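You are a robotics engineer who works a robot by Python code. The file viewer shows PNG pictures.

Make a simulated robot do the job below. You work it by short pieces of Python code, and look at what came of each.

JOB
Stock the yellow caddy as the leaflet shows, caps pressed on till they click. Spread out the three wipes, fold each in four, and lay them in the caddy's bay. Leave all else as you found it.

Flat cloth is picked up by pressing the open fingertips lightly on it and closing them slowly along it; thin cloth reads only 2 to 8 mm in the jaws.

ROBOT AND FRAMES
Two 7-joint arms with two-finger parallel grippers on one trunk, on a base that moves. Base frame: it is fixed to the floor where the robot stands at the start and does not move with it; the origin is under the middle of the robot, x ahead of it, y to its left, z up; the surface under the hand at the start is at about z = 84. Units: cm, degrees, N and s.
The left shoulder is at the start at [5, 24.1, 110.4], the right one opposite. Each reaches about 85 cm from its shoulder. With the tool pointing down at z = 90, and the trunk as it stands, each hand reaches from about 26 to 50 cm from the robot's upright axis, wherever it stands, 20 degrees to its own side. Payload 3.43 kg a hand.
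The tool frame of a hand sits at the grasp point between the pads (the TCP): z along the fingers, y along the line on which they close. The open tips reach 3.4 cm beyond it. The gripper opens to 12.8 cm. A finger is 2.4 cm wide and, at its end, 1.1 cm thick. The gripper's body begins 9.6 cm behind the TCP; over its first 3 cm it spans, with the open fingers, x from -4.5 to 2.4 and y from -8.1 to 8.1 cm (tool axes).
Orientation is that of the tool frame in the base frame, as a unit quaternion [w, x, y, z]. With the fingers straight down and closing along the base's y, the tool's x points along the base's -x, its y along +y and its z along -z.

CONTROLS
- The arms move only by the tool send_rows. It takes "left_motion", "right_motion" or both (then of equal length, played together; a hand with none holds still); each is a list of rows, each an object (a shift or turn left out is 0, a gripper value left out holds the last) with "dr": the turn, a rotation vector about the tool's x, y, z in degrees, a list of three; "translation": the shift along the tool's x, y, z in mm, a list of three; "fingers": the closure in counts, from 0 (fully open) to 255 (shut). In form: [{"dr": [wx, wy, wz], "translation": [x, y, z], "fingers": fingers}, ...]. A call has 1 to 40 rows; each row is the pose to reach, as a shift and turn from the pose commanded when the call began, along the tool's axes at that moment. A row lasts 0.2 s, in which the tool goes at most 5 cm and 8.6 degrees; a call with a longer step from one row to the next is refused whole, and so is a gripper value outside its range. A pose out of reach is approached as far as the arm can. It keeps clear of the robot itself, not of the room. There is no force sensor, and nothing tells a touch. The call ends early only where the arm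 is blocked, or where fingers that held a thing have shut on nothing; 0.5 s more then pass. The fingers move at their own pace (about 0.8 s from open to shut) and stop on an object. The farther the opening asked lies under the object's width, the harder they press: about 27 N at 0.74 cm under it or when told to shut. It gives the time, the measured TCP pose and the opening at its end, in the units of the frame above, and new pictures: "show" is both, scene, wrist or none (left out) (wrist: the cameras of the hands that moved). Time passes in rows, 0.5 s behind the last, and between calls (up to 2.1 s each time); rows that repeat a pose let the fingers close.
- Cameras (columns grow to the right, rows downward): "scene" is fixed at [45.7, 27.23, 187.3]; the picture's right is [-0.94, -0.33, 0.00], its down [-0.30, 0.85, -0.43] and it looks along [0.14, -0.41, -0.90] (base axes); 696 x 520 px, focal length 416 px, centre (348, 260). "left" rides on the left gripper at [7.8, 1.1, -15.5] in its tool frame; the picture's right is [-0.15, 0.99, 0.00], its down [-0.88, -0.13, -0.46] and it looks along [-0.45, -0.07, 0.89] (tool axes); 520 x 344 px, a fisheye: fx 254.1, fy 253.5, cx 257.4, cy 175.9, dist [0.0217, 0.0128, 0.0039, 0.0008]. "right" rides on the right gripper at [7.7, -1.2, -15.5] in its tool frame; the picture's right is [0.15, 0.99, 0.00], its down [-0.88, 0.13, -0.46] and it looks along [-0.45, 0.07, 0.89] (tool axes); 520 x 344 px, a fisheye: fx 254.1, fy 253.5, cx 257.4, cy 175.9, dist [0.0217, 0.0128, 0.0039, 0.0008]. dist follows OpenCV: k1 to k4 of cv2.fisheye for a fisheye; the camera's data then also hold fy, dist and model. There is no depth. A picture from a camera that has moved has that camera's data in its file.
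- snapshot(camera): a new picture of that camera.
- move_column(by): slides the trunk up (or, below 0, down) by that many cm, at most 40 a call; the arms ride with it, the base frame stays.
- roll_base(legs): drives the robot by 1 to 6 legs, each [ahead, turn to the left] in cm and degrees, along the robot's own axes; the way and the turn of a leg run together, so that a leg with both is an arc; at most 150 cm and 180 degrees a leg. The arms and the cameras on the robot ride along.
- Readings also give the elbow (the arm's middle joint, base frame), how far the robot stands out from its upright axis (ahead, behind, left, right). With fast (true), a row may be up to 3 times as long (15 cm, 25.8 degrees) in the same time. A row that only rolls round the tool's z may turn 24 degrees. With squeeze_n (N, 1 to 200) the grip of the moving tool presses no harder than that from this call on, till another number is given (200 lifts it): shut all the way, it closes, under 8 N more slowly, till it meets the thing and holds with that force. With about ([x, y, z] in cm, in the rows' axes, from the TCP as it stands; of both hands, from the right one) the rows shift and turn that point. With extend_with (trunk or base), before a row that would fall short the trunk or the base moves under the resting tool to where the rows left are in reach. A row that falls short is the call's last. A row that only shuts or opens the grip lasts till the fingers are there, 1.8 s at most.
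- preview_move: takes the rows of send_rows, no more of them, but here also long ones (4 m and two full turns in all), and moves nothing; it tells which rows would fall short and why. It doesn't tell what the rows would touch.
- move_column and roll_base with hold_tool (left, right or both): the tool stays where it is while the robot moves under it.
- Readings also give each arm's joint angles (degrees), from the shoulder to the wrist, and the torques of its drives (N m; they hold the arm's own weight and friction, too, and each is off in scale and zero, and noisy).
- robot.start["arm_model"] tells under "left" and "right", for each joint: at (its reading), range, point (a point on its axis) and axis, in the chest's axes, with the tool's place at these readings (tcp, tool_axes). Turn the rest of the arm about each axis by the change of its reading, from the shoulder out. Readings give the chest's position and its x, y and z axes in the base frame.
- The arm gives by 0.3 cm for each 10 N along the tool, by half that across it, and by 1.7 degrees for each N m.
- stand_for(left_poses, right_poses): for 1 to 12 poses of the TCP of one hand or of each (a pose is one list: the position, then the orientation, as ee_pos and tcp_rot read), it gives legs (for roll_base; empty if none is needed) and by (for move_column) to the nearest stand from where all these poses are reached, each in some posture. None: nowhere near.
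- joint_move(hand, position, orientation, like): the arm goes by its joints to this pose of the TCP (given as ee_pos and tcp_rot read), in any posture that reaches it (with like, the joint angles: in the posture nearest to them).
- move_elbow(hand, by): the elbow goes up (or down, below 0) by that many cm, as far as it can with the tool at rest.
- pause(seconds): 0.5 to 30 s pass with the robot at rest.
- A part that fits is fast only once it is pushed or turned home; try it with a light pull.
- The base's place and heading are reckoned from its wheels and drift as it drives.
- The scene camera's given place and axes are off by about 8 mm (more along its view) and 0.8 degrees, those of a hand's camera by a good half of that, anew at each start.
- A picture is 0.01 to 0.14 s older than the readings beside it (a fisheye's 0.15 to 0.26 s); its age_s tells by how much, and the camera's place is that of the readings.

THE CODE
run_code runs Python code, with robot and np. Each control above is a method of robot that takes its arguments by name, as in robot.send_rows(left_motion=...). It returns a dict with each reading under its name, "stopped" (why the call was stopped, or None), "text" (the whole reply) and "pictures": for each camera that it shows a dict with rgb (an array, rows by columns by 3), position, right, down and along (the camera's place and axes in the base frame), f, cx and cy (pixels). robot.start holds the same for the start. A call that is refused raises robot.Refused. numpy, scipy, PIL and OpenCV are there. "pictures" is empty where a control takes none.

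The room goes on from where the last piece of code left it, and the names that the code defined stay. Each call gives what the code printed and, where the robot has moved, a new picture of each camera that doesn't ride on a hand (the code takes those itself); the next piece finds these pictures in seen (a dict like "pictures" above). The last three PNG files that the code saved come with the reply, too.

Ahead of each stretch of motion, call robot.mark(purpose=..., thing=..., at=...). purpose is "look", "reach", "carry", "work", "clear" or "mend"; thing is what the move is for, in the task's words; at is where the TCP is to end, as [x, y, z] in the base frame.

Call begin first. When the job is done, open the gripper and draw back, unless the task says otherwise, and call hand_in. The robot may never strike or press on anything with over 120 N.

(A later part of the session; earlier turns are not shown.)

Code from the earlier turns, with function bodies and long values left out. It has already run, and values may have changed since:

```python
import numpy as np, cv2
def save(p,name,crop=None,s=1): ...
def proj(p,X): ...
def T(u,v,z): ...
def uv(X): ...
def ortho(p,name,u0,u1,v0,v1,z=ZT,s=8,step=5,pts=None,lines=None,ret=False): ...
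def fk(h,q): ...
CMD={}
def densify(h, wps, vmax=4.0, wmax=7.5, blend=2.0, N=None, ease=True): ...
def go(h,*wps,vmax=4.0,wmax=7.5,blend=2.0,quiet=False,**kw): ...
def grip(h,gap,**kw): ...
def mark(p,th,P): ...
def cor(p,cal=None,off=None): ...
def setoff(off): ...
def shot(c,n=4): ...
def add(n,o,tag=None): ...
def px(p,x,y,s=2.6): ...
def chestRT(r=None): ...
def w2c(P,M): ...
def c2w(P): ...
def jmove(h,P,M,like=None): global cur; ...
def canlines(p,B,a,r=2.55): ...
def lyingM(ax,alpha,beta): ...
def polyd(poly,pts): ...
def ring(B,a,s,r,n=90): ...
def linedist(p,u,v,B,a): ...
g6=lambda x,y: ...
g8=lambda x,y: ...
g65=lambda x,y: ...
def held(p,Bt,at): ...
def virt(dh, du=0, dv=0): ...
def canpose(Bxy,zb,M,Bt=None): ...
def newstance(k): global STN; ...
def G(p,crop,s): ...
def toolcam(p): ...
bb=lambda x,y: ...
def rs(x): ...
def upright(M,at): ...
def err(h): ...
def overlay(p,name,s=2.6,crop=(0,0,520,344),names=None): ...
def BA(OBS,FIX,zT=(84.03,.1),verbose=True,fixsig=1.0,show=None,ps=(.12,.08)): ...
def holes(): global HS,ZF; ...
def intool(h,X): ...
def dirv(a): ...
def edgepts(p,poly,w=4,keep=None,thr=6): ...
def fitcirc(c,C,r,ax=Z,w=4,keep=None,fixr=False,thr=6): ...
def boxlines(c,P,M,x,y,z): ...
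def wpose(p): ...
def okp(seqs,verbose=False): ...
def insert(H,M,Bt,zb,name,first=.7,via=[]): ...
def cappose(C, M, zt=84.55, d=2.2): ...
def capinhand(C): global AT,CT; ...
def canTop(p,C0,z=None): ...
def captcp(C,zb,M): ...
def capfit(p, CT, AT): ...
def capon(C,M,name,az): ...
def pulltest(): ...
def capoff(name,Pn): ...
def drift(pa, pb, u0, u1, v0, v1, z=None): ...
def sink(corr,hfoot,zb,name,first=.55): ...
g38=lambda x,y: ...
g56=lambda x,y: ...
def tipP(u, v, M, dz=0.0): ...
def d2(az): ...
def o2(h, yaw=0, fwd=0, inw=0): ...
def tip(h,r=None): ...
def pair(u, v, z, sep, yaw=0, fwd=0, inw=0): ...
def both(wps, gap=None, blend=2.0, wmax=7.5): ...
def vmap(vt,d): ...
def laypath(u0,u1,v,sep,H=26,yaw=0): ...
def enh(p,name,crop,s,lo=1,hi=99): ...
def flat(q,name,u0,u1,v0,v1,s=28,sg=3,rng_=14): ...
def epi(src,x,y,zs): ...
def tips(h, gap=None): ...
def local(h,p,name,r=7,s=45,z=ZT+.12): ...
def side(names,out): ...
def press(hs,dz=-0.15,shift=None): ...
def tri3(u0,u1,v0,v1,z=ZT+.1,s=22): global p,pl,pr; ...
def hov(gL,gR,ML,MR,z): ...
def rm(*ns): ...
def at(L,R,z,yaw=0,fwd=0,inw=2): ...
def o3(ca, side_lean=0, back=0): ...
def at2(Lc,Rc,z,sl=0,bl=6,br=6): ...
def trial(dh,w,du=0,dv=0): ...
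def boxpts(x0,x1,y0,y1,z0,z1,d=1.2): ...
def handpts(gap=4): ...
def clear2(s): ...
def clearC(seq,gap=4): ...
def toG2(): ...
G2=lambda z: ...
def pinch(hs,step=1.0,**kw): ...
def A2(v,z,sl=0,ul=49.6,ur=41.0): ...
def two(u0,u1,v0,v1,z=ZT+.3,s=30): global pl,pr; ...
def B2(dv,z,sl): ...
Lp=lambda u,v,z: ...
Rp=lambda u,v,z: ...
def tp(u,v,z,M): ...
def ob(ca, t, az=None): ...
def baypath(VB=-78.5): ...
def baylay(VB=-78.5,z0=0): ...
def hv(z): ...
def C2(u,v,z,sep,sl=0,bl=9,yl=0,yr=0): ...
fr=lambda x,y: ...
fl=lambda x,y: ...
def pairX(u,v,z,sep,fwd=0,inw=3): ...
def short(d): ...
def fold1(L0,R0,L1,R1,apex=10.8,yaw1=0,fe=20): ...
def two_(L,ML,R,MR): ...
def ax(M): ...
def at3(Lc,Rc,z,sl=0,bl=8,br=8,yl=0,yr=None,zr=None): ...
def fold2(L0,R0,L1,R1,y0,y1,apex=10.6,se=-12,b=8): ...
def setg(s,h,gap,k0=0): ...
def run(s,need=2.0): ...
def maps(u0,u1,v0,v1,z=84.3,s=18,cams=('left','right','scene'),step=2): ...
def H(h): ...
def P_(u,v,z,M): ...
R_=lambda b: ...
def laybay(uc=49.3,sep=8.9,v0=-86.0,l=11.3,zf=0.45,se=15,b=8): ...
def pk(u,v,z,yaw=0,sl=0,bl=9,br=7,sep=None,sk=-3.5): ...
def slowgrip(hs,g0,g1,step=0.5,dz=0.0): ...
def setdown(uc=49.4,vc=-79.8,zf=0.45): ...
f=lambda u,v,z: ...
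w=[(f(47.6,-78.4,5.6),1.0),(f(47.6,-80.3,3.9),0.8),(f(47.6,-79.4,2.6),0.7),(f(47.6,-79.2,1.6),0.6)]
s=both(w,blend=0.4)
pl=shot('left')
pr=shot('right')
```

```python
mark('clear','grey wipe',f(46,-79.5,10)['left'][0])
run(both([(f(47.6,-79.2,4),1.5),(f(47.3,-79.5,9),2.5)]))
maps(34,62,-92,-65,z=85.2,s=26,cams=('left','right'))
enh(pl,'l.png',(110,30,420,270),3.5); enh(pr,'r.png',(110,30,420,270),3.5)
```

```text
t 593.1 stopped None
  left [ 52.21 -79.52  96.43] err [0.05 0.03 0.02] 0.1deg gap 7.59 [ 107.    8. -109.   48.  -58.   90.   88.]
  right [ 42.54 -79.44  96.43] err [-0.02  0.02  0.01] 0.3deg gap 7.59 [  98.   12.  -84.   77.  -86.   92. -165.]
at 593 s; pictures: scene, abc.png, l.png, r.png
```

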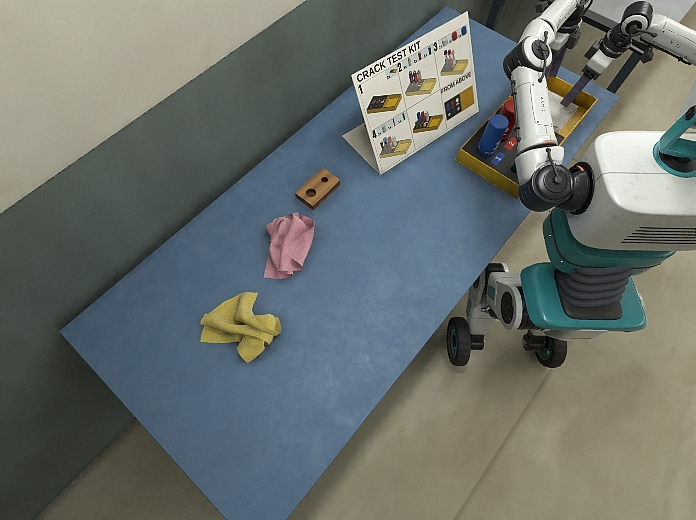

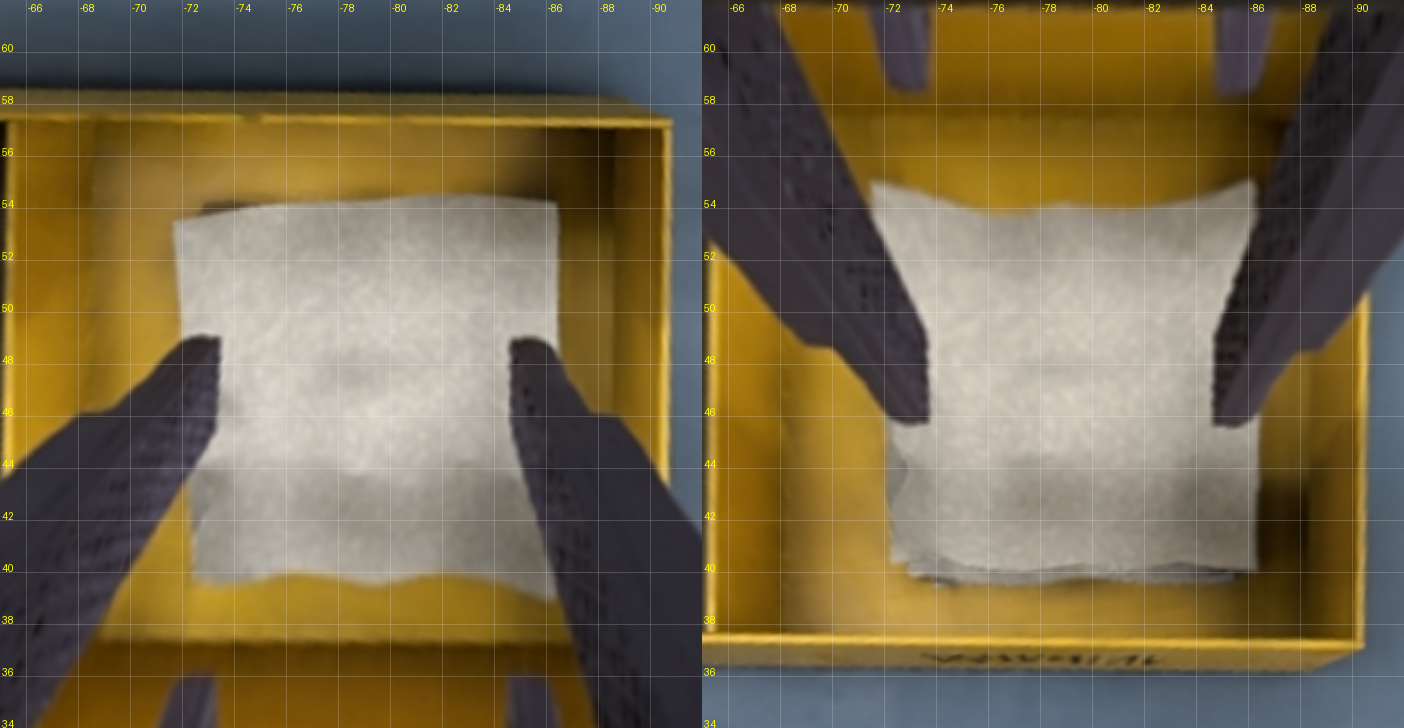

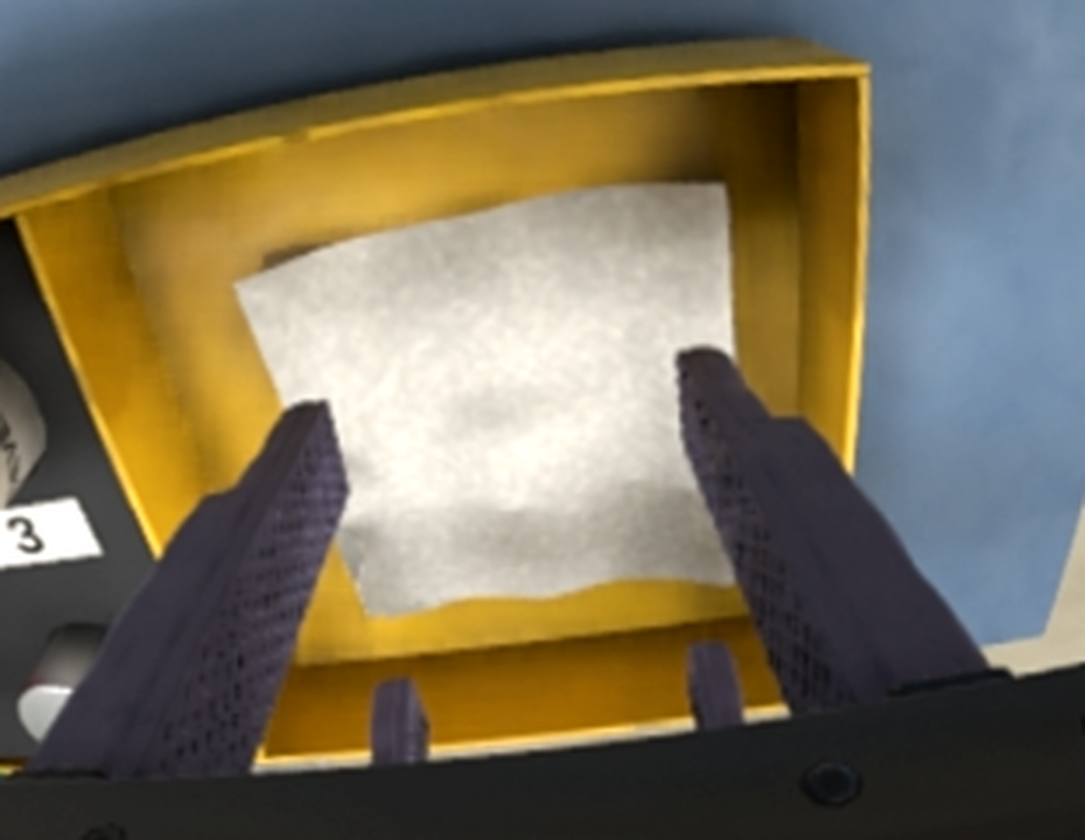

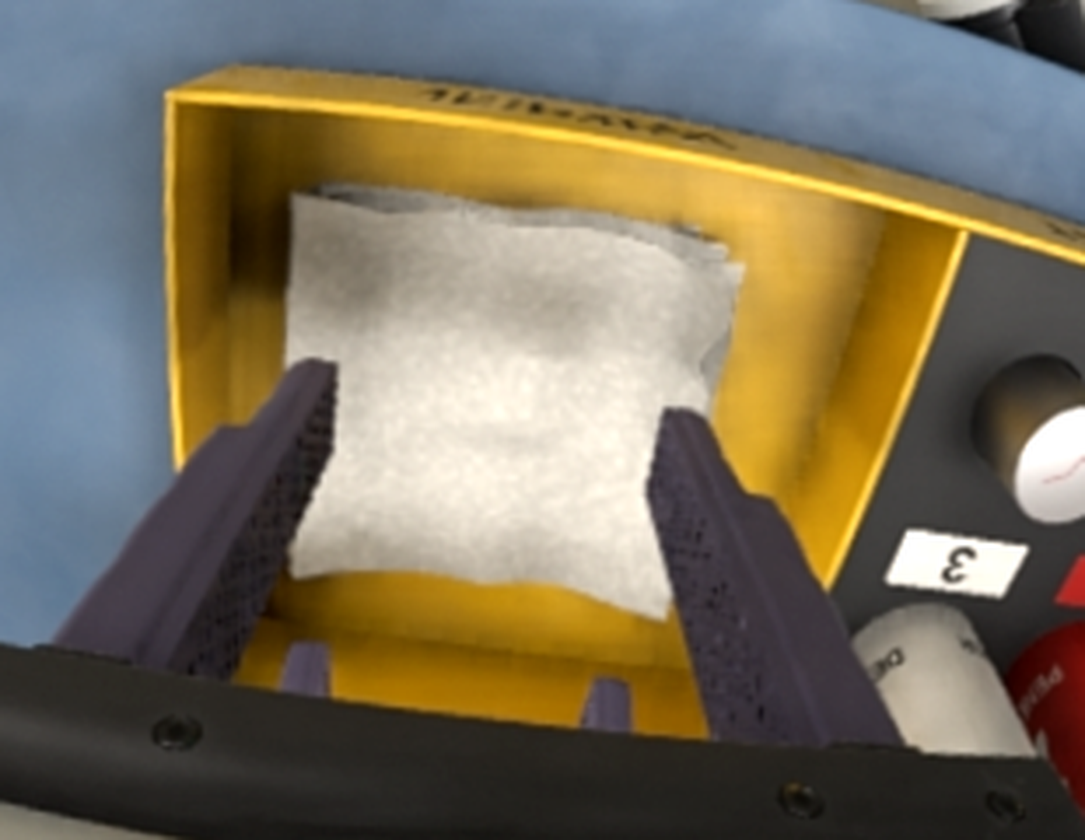

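```python
ps=shot('scene',8)
ortho(cor(ps),'a.png',64,92,-2,28,z=84.8,s=32,step=2); ortho(cor(ps),'b.png',58,86,22,52,z=84.8,s=32,step=2)
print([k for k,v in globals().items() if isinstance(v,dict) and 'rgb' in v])
```

```text
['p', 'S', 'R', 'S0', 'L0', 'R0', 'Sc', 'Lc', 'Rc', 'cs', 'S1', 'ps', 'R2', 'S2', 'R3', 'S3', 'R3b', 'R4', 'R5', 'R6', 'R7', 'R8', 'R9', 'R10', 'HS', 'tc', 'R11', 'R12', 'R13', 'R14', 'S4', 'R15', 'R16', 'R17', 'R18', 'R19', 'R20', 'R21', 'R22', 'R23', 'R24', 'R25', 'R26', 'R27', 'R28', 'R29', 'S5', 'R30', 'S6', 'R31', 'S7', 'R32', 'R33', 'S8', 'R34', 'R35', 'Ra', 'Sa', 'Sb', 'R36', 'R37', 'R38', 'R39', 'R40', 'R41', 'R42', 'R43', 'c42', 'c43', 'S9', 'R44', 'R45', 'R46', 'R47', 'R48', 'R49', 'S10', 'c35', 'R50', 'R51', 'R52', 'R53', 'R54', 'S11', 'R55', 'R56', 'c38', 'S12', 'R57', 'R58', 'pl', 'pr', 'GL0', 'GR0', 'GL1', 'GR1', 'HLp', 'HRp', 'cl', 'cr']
at 593 s; pictures: a.png, b.png
```

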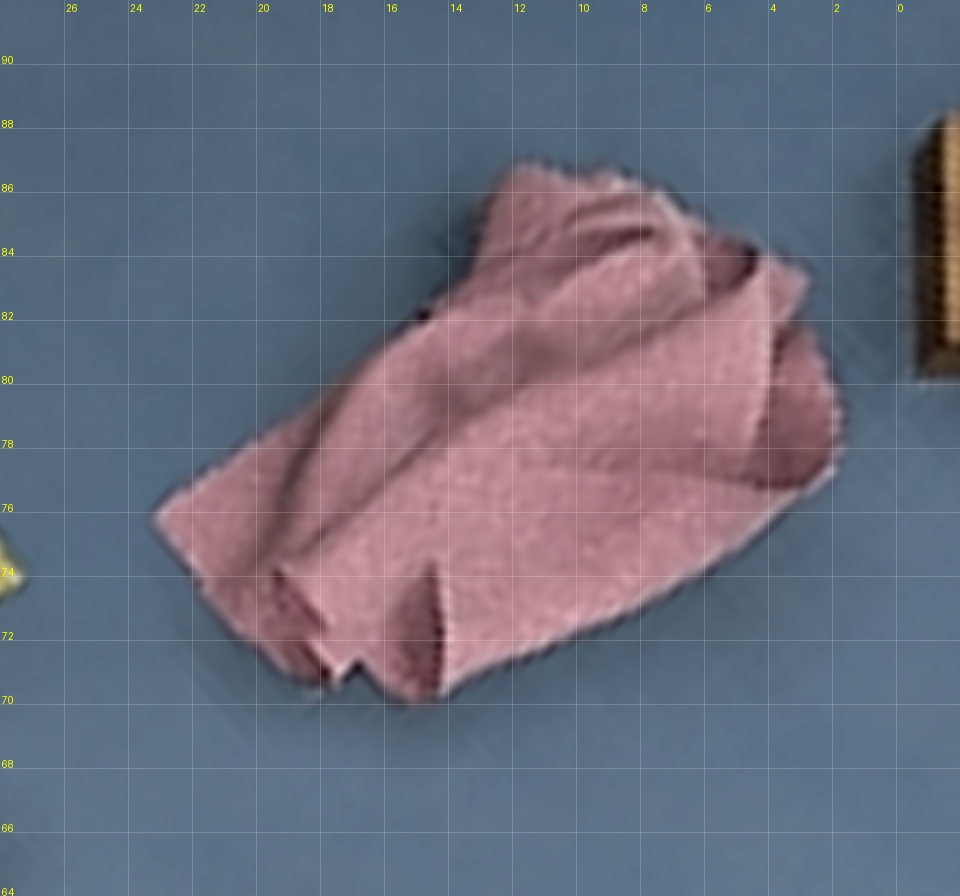

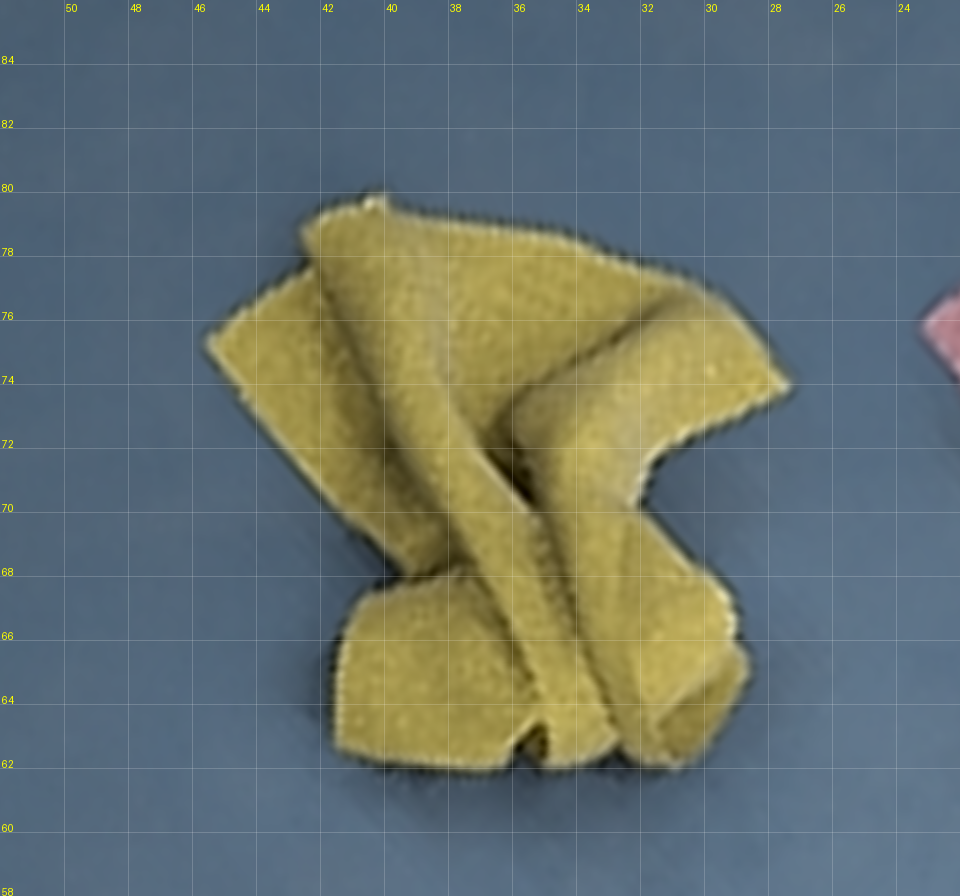

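```python
mark('reach','pink wipe',T(72,22,100))
w=[(two_((49,-77,20),o3(-20,0,6),(37,-79,20),o3(150,0,6)),3.5)]
s=both(w); setg(s,'left',4.2); setg(s,'right',4.2); print(len(s['left']),clear2(s))
if run(s):
    cur=robot.roll_base(legs=[[-12,-45],[-38,0],[0,94.5]]); newstance(10)
    xy=cur['robot x, y, heading']; print(cur['stopped'],xy,np.round(uv([xy[0],xy[1],0]),1),tip('left'),tip('right'))
    maps(28,92,-20,40,z=84.1,s=10,step=5)
```

```text
6 [2.8 3.  3.2 3.3 3.1 3. ]
t 594.8 stopped None
  left [ 49.4  -77.11 107.38] err [ 0.06  0.01 -0.05] 0.2deg gap 4.2 [ 119.    6. -106.   49.  -55.  102.   73.]
  right [ 36.71 -78.85 107.46] err [ 0.02 -0.02  0.03] 0.1deg gap 4.17 [ 112.   17.  -82.   82.  -75.  102. -132.]
None [13.53, 4.18, -23.5] [11.   8.9  0. ] [ 64.85  13.67 104.03] [ 58.53   3.22 104.06]
at 603 s; pictures: scene, abc.png
```

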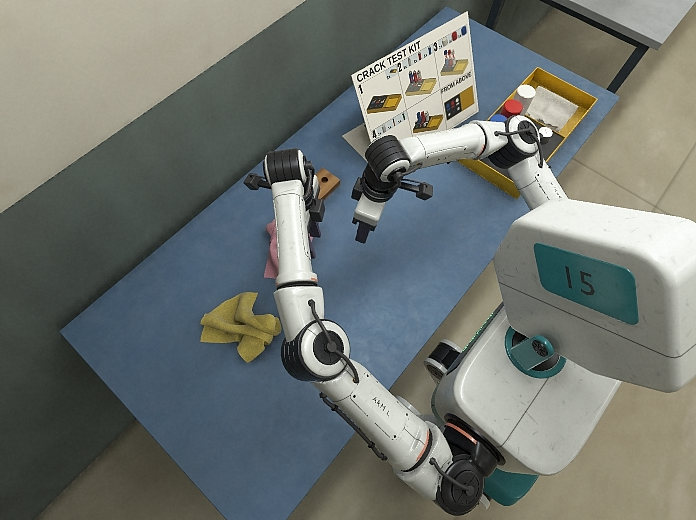

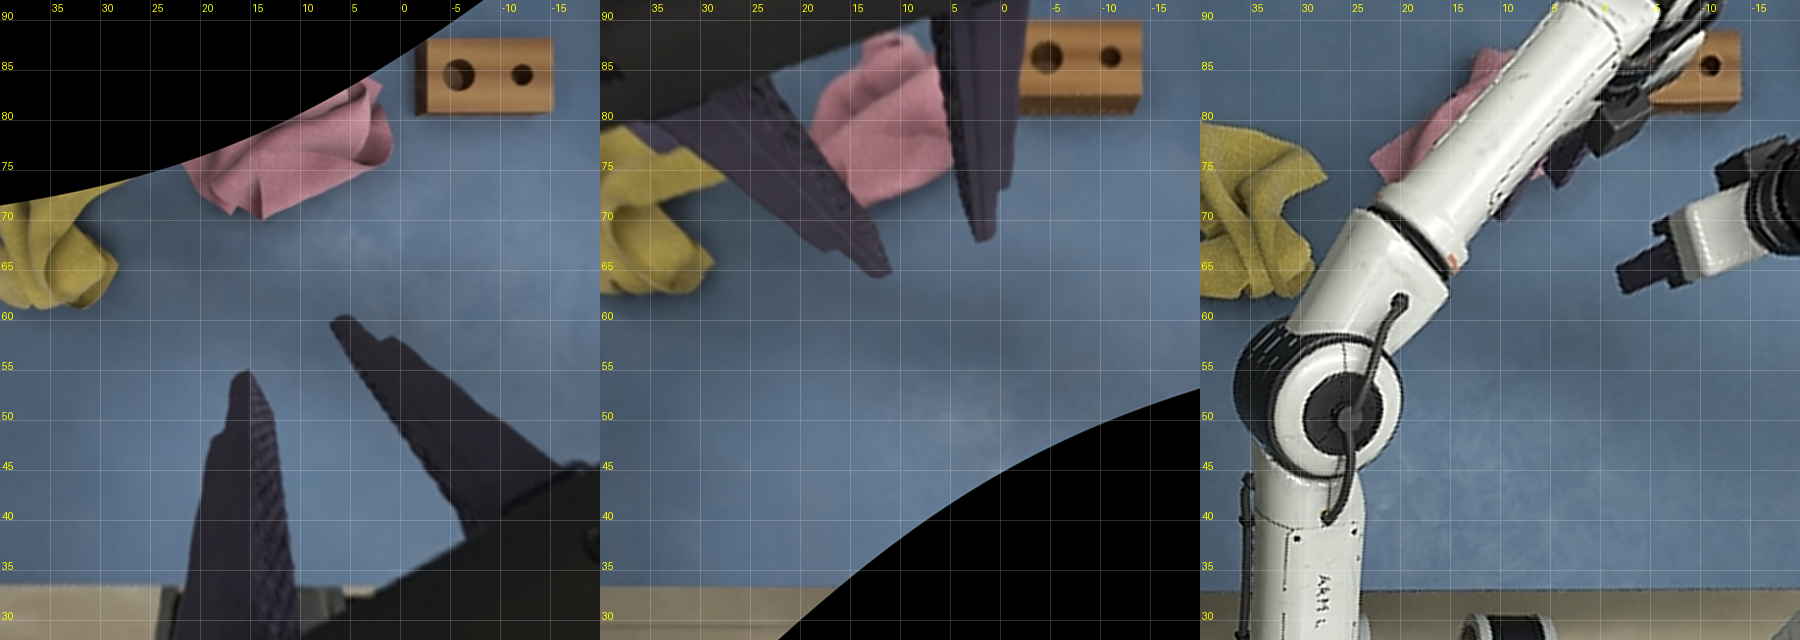

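```python
pl=shot('left',8); pr=shot('right',8)
for p,n in ((pl,'l.png'),(pr,'r.png')):
    X=np.array([proj(cor(p),T(u,v,85)) for u,v in [(69,0),(69,25),(88,0),(88,25)]]); print(X.round())
    x0,y0=np.maximum(X.min(0),0).astype(int); x1,y1=np.minimum(X.max(0),[520,344]).astype(int)
    enh(p,n,(x0,y0,x1,y1),7)
```

```text
[[347. 100.]
 [187.  38.]
 [403. -10.]
 [236. -91.]]
[[210. 139.]
 [332. 195.]
 [177. 213.]
 [281. 252.]]
at 603 s; pictures: l.png, r.png
```

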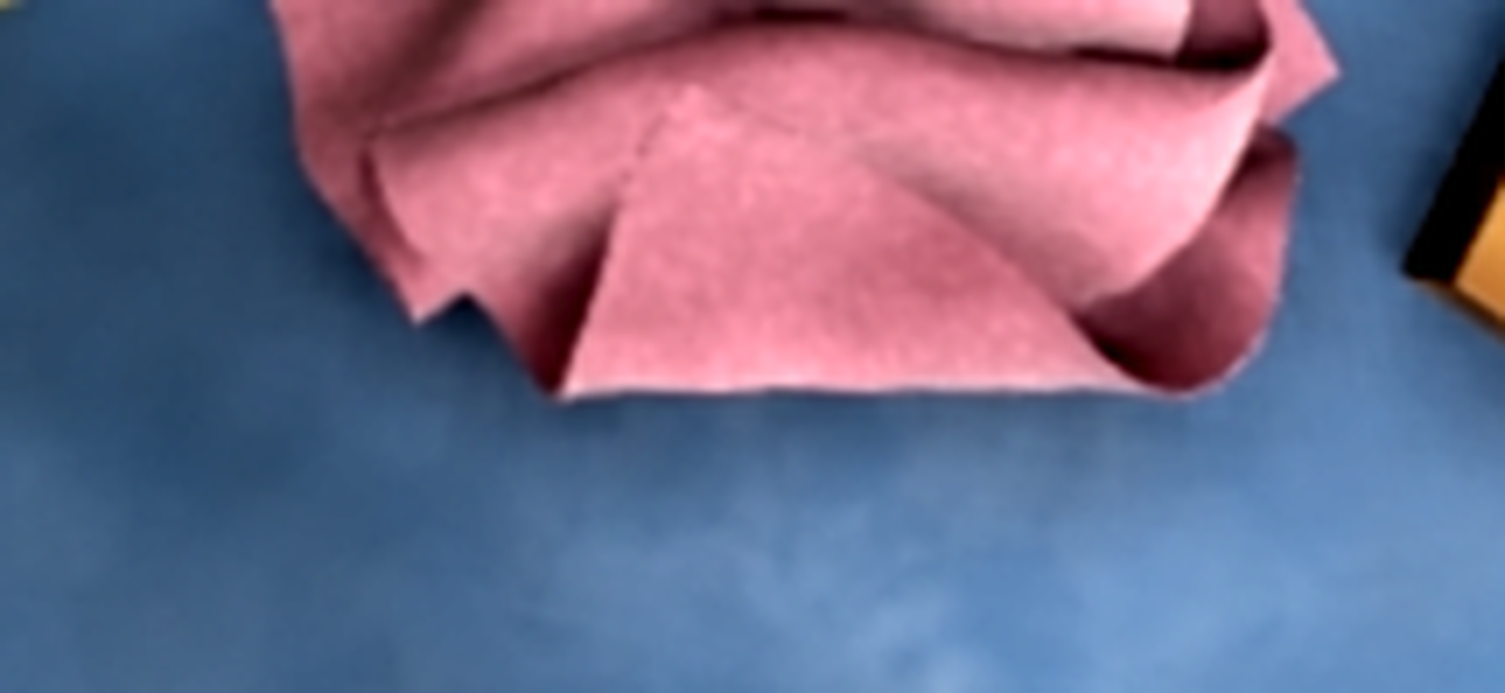

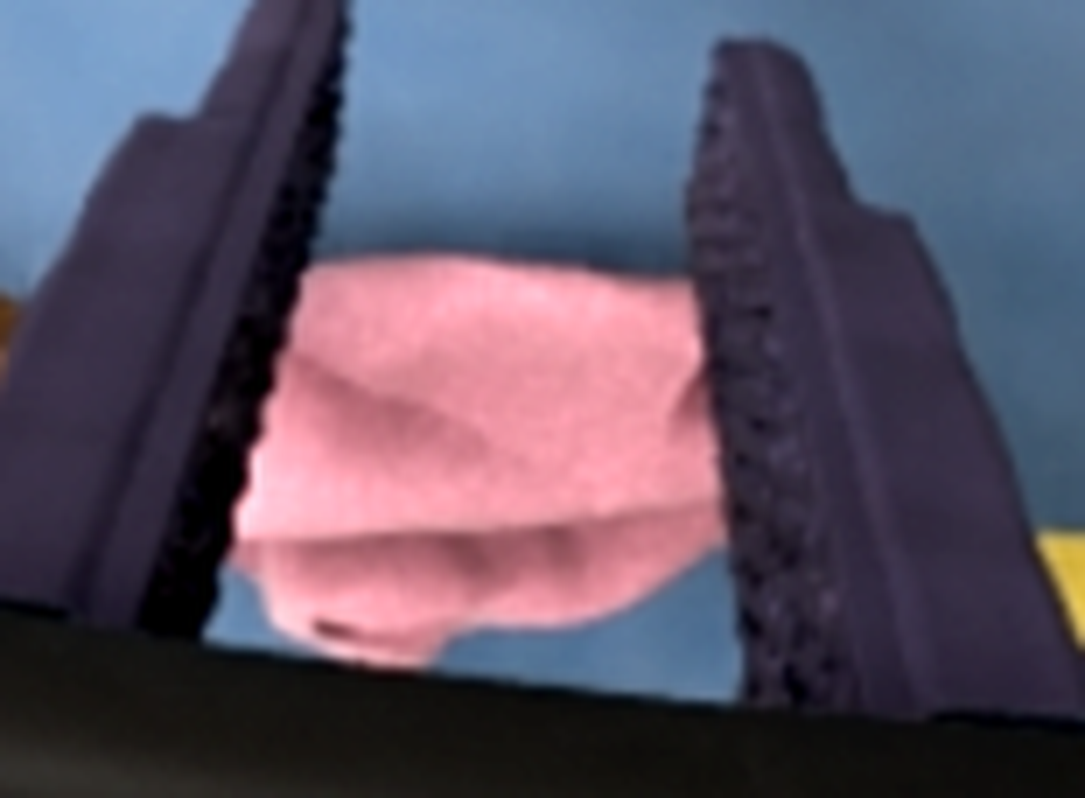

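```python
for h in ('left','right'): print(h,ax(CMD[h][1]))
MLp=o3(-136,0,20)
w=[(two_((68,19,17),o3(-20,0,6),(57,-4,19),o3(170,0,6)),3.5),
   (two_((72,22,12),o3(-80,0,10),(56,-9,17),o3(135,0,6)),3.5),
   (two_((75.5,20.5,5.0),MLp,(57,-9,15),o3(110,0,5)),2.5)]
s=both(w,wmax=8.3); print(len(s['left']),okp(s),clear2(s))
```

```text
left [[0.87, 0.49, -0.11], [0.49, -0.87, -0.0], [-0.09, -0.05, -0.99]]
right [[-0.94, -0.33, -0.11], [-0.33, 0.94, -0.0], [0.1, 0.03, -0.99]]
22 True [ 3.5  4.1  4.3  3.7  4.3  6.7  9.  10.2 10.8 11.6 12.6 13.4 14.1 14.1 12.8 11.2 10.2 10.1 10.1  9.9 10.  10. ]
at 603 s; pictures: scene
```

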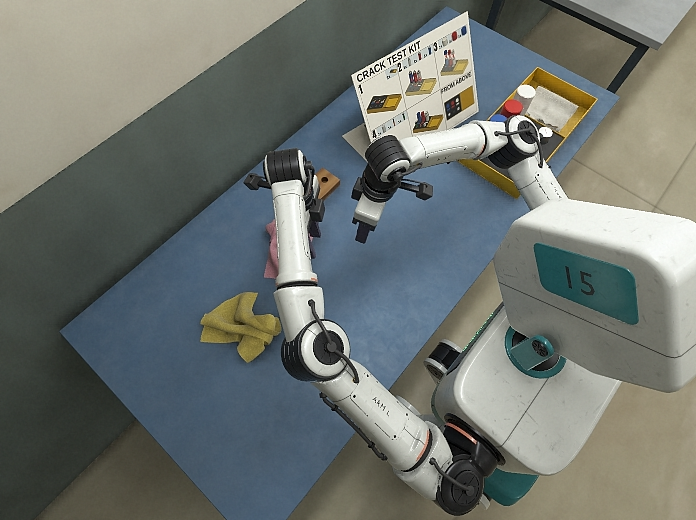

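```python
setg(s,'left',3.8)
mark('reach','pink wipe',w[-1][0]['left'][0])
if run(s):
    pl=shot('left',6); pr=shot('right')
    local('left',pl,'l.png'); enh(pl,'l2.png',(60,0,520,300),3); save(pr,'r.png',s=2)
```

```text
t 608.1 stopped None
  left [74.65 19.76 92.27] err [-0.02  0.07  0.03] 0.3deg gap 3.81 [ 105.    8. -111.   58.  -88.   83.  -87.]
  right [ 56.92  -8.69 102.42] err [ 0.02  0.03 -0.02] 0.2deg gap 4.17 [113.  34. -93.  94. -74. 102. -50.]
at 608 s; pictures: scene, l.png, l2.png, r.png
```

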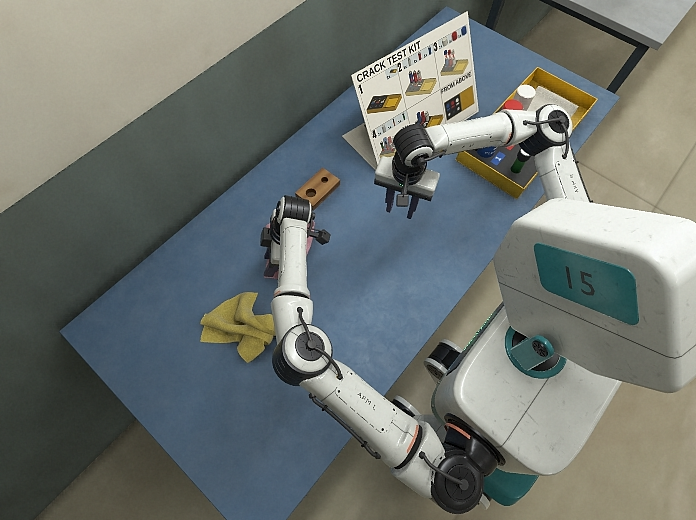

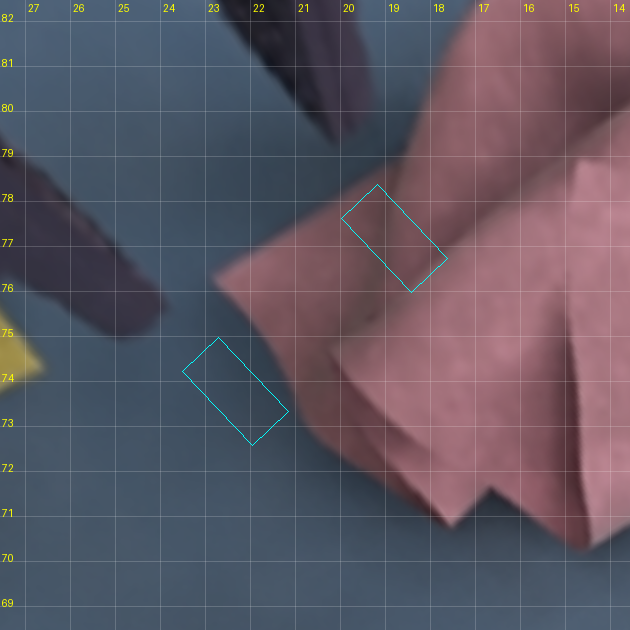

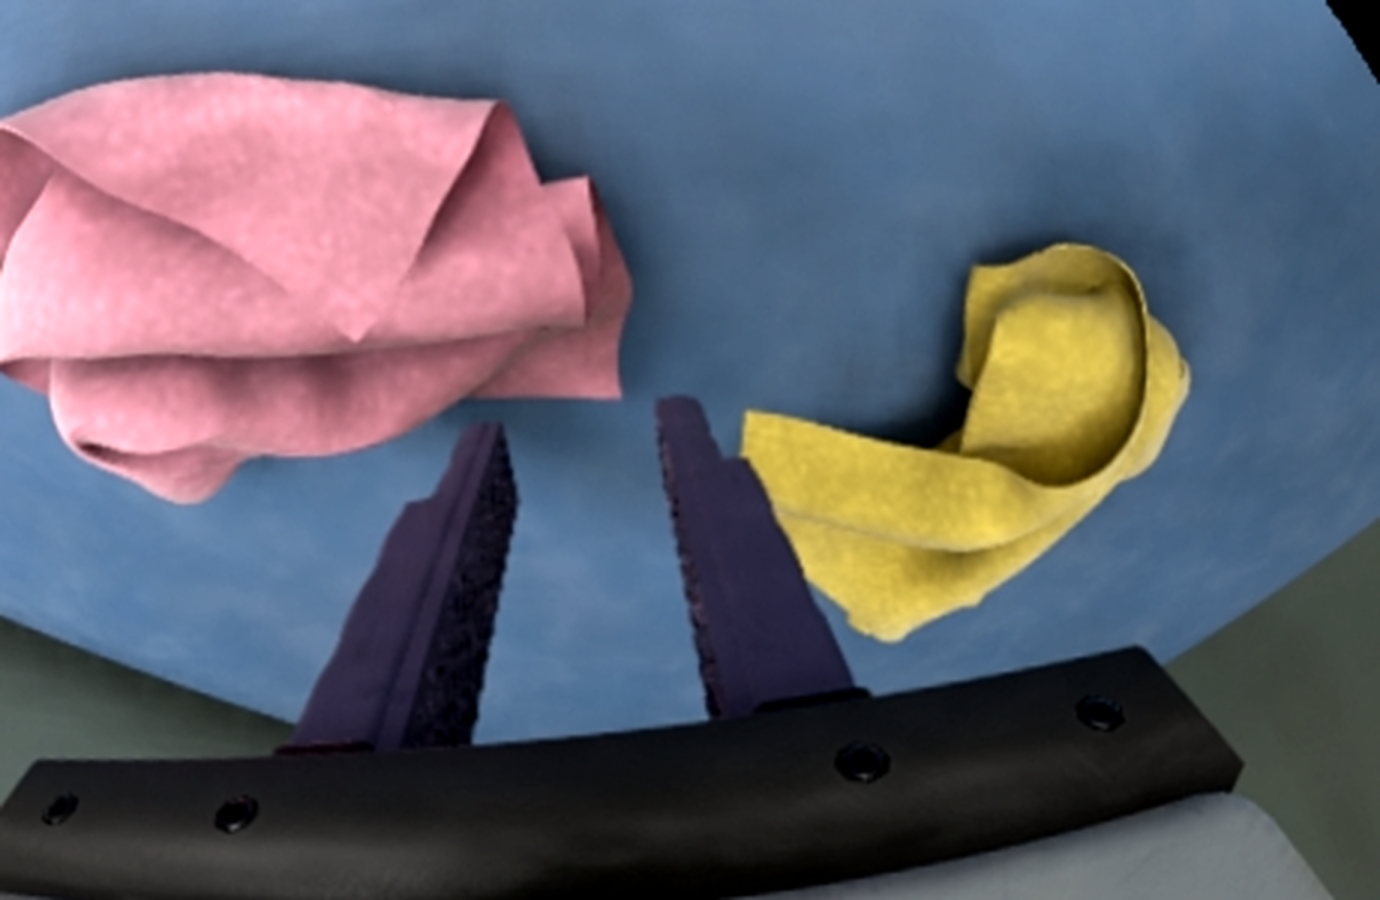

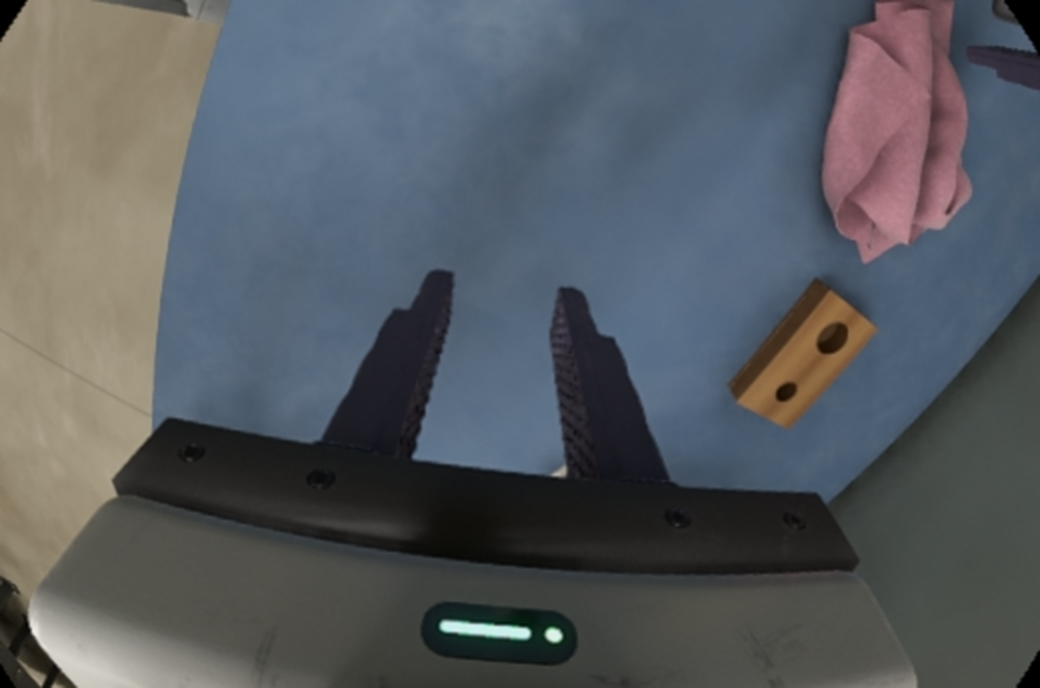

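```python
MLp=o3(-142,0,19)
go('left',(*P_(76.1,21.4,1.6,MLp),3.3,1.2))
pl=shot('left',4); local('left',pl,'l.png',r=5,s=70); enh(pl,'l2.png',(130,60,400,260),4)
```

```text
t 609.6 stopped None
  left [75.19 20.82 88.82] err [-0.03  0.1  -0.04] 0.4deg gap 3.19 [ 102.   11. -112.   59.  -89.   78.  -92.]
  right [ 56.94  -8.71 102.42] err [ 0.04  0.02 -0.02] 0.2deg gap 4.17 [113.  34. -93.  94. -74. 102. -50.]
at 610 s; pictures: scene, l.png, l2.png
```

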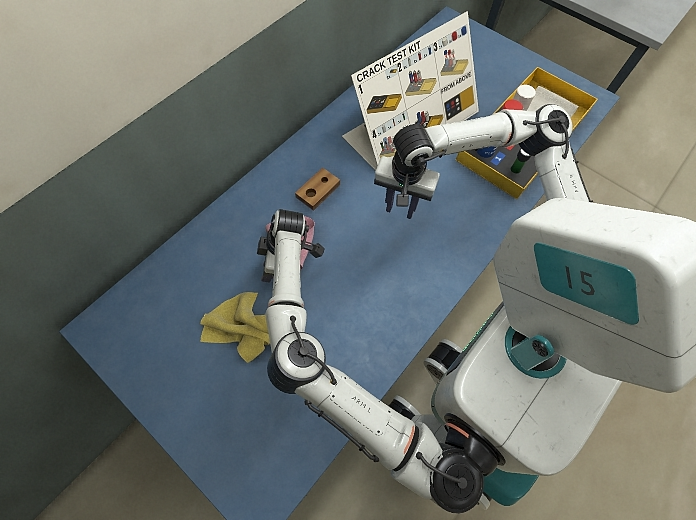

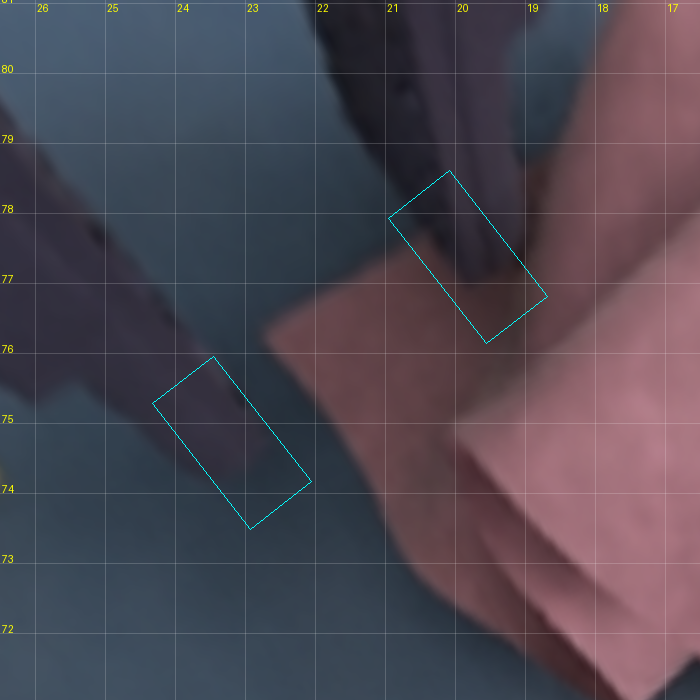

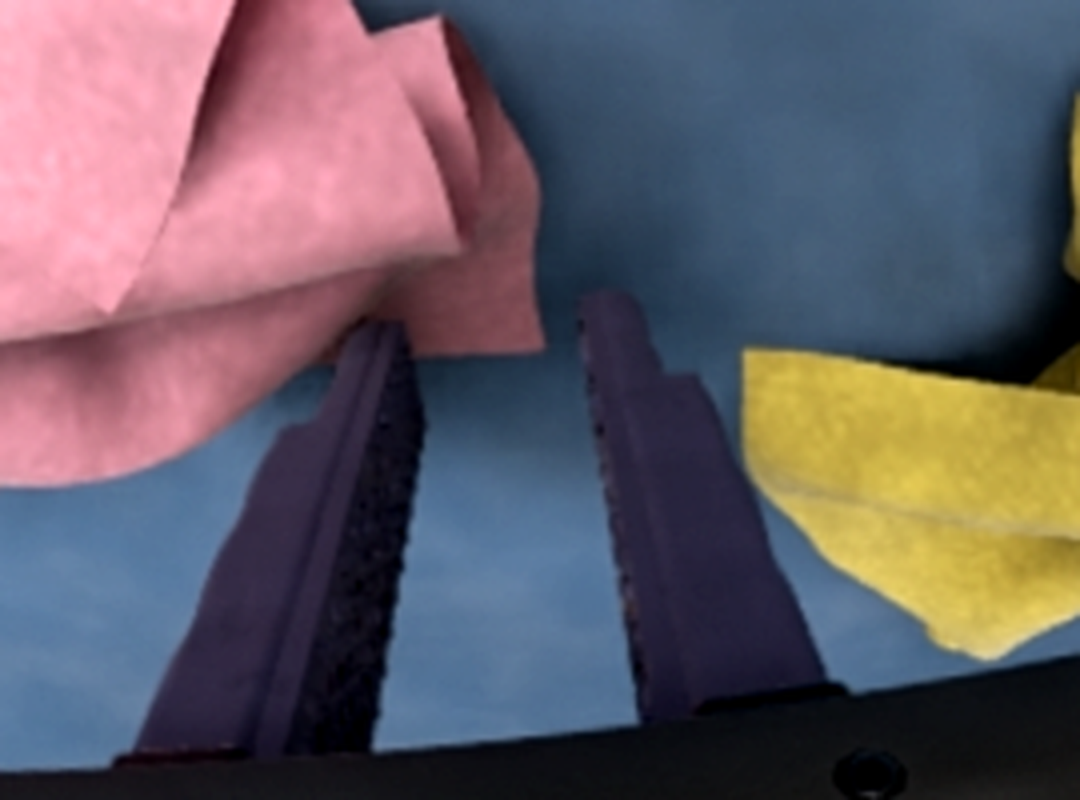

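```python
press(['left'],-0.2,shift={'left':(-0.05,-0.4)})
pinch(['left'],step=1.1)
print(tip('left'))
pl=shot('left',4); enh(pl,'l2.png',(130,60,400,260),4)
```

```text
t 610.9 stopped None
  left [75.2  20.35 87.7 ] err [0.02 0.04 0.24] 0.2deg gap 3.19 [ 100.   10. -112.   59.  -90.   78.  -92.]
  right [ 56.9   -8.7  102.44] err [0.   0.02 0.  ] 0.2deg gap 4.17 [113.  34. -93.  94. -74. 102. -50.]
t 617.6 stopped None
  left [75.19 20.34 87.7 ] err [0.01 0.02 0.24] 0.3deg gap 0.22 [ 100.   10. -112.   59.  -90.   78.  -91.]
  right [ 56.91  -8.71 102.44] err [0.01 0.01 0.  ] 0.2deg gap 4.17 [113.  34. -93.  94. -74. 102. -50.]
[76.06 21.02 84.48]
at 618 s; pictures: scene, l2.png
```

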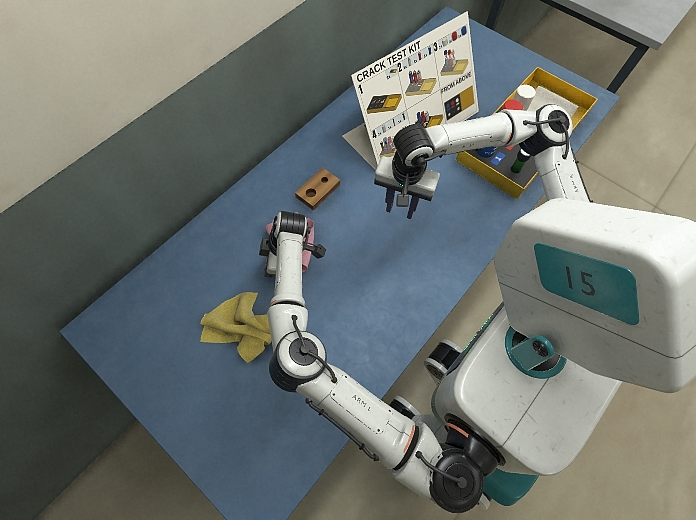

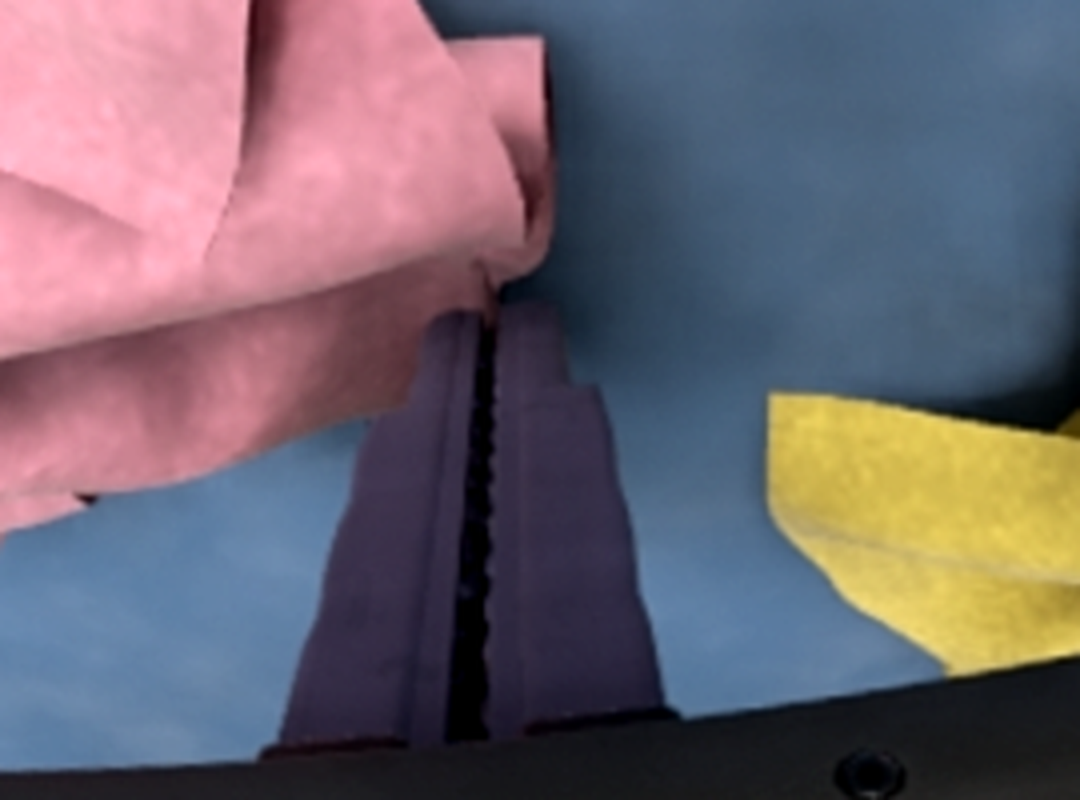

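```python
w=[(*P_(75.8,21.0,3,MLp),None,1.5),(*P_(73,20,14,o3(-135,0,18)),None,2.5),(*P_(67,20,25,o3(-120,0,14)),None,2.5)]
s={'left':densify('left',w)}; print(len(s['left']))
mark('work','pink wipe',w[-1][0])
if run(s):
    pl=shot('left',4); pr=shot('right',4); ps=shot('scene',4)
    save(pl,'l.png',s=2); save(pr,'r.png',s=2); enh(ps,'s.png',(230,160,400,330),6)
```

```text
14
t 620.9 stopped None
  left [ 66.59  19.31 112.4 ] err [-0.    0.02  0.05] 0.3deg gap 0.22 [ 124.    8. -103.   54.  -73.  108.  -76.]
  right [ 56.94  -8.71 102.42] err [ 0.04  0.01 -0.02] 0.2deg gap 4.17 [113.  34. -93.  94. -74. 102. -50.]
at 622 s; pictures: scene, l.png, r.png, s.png
```

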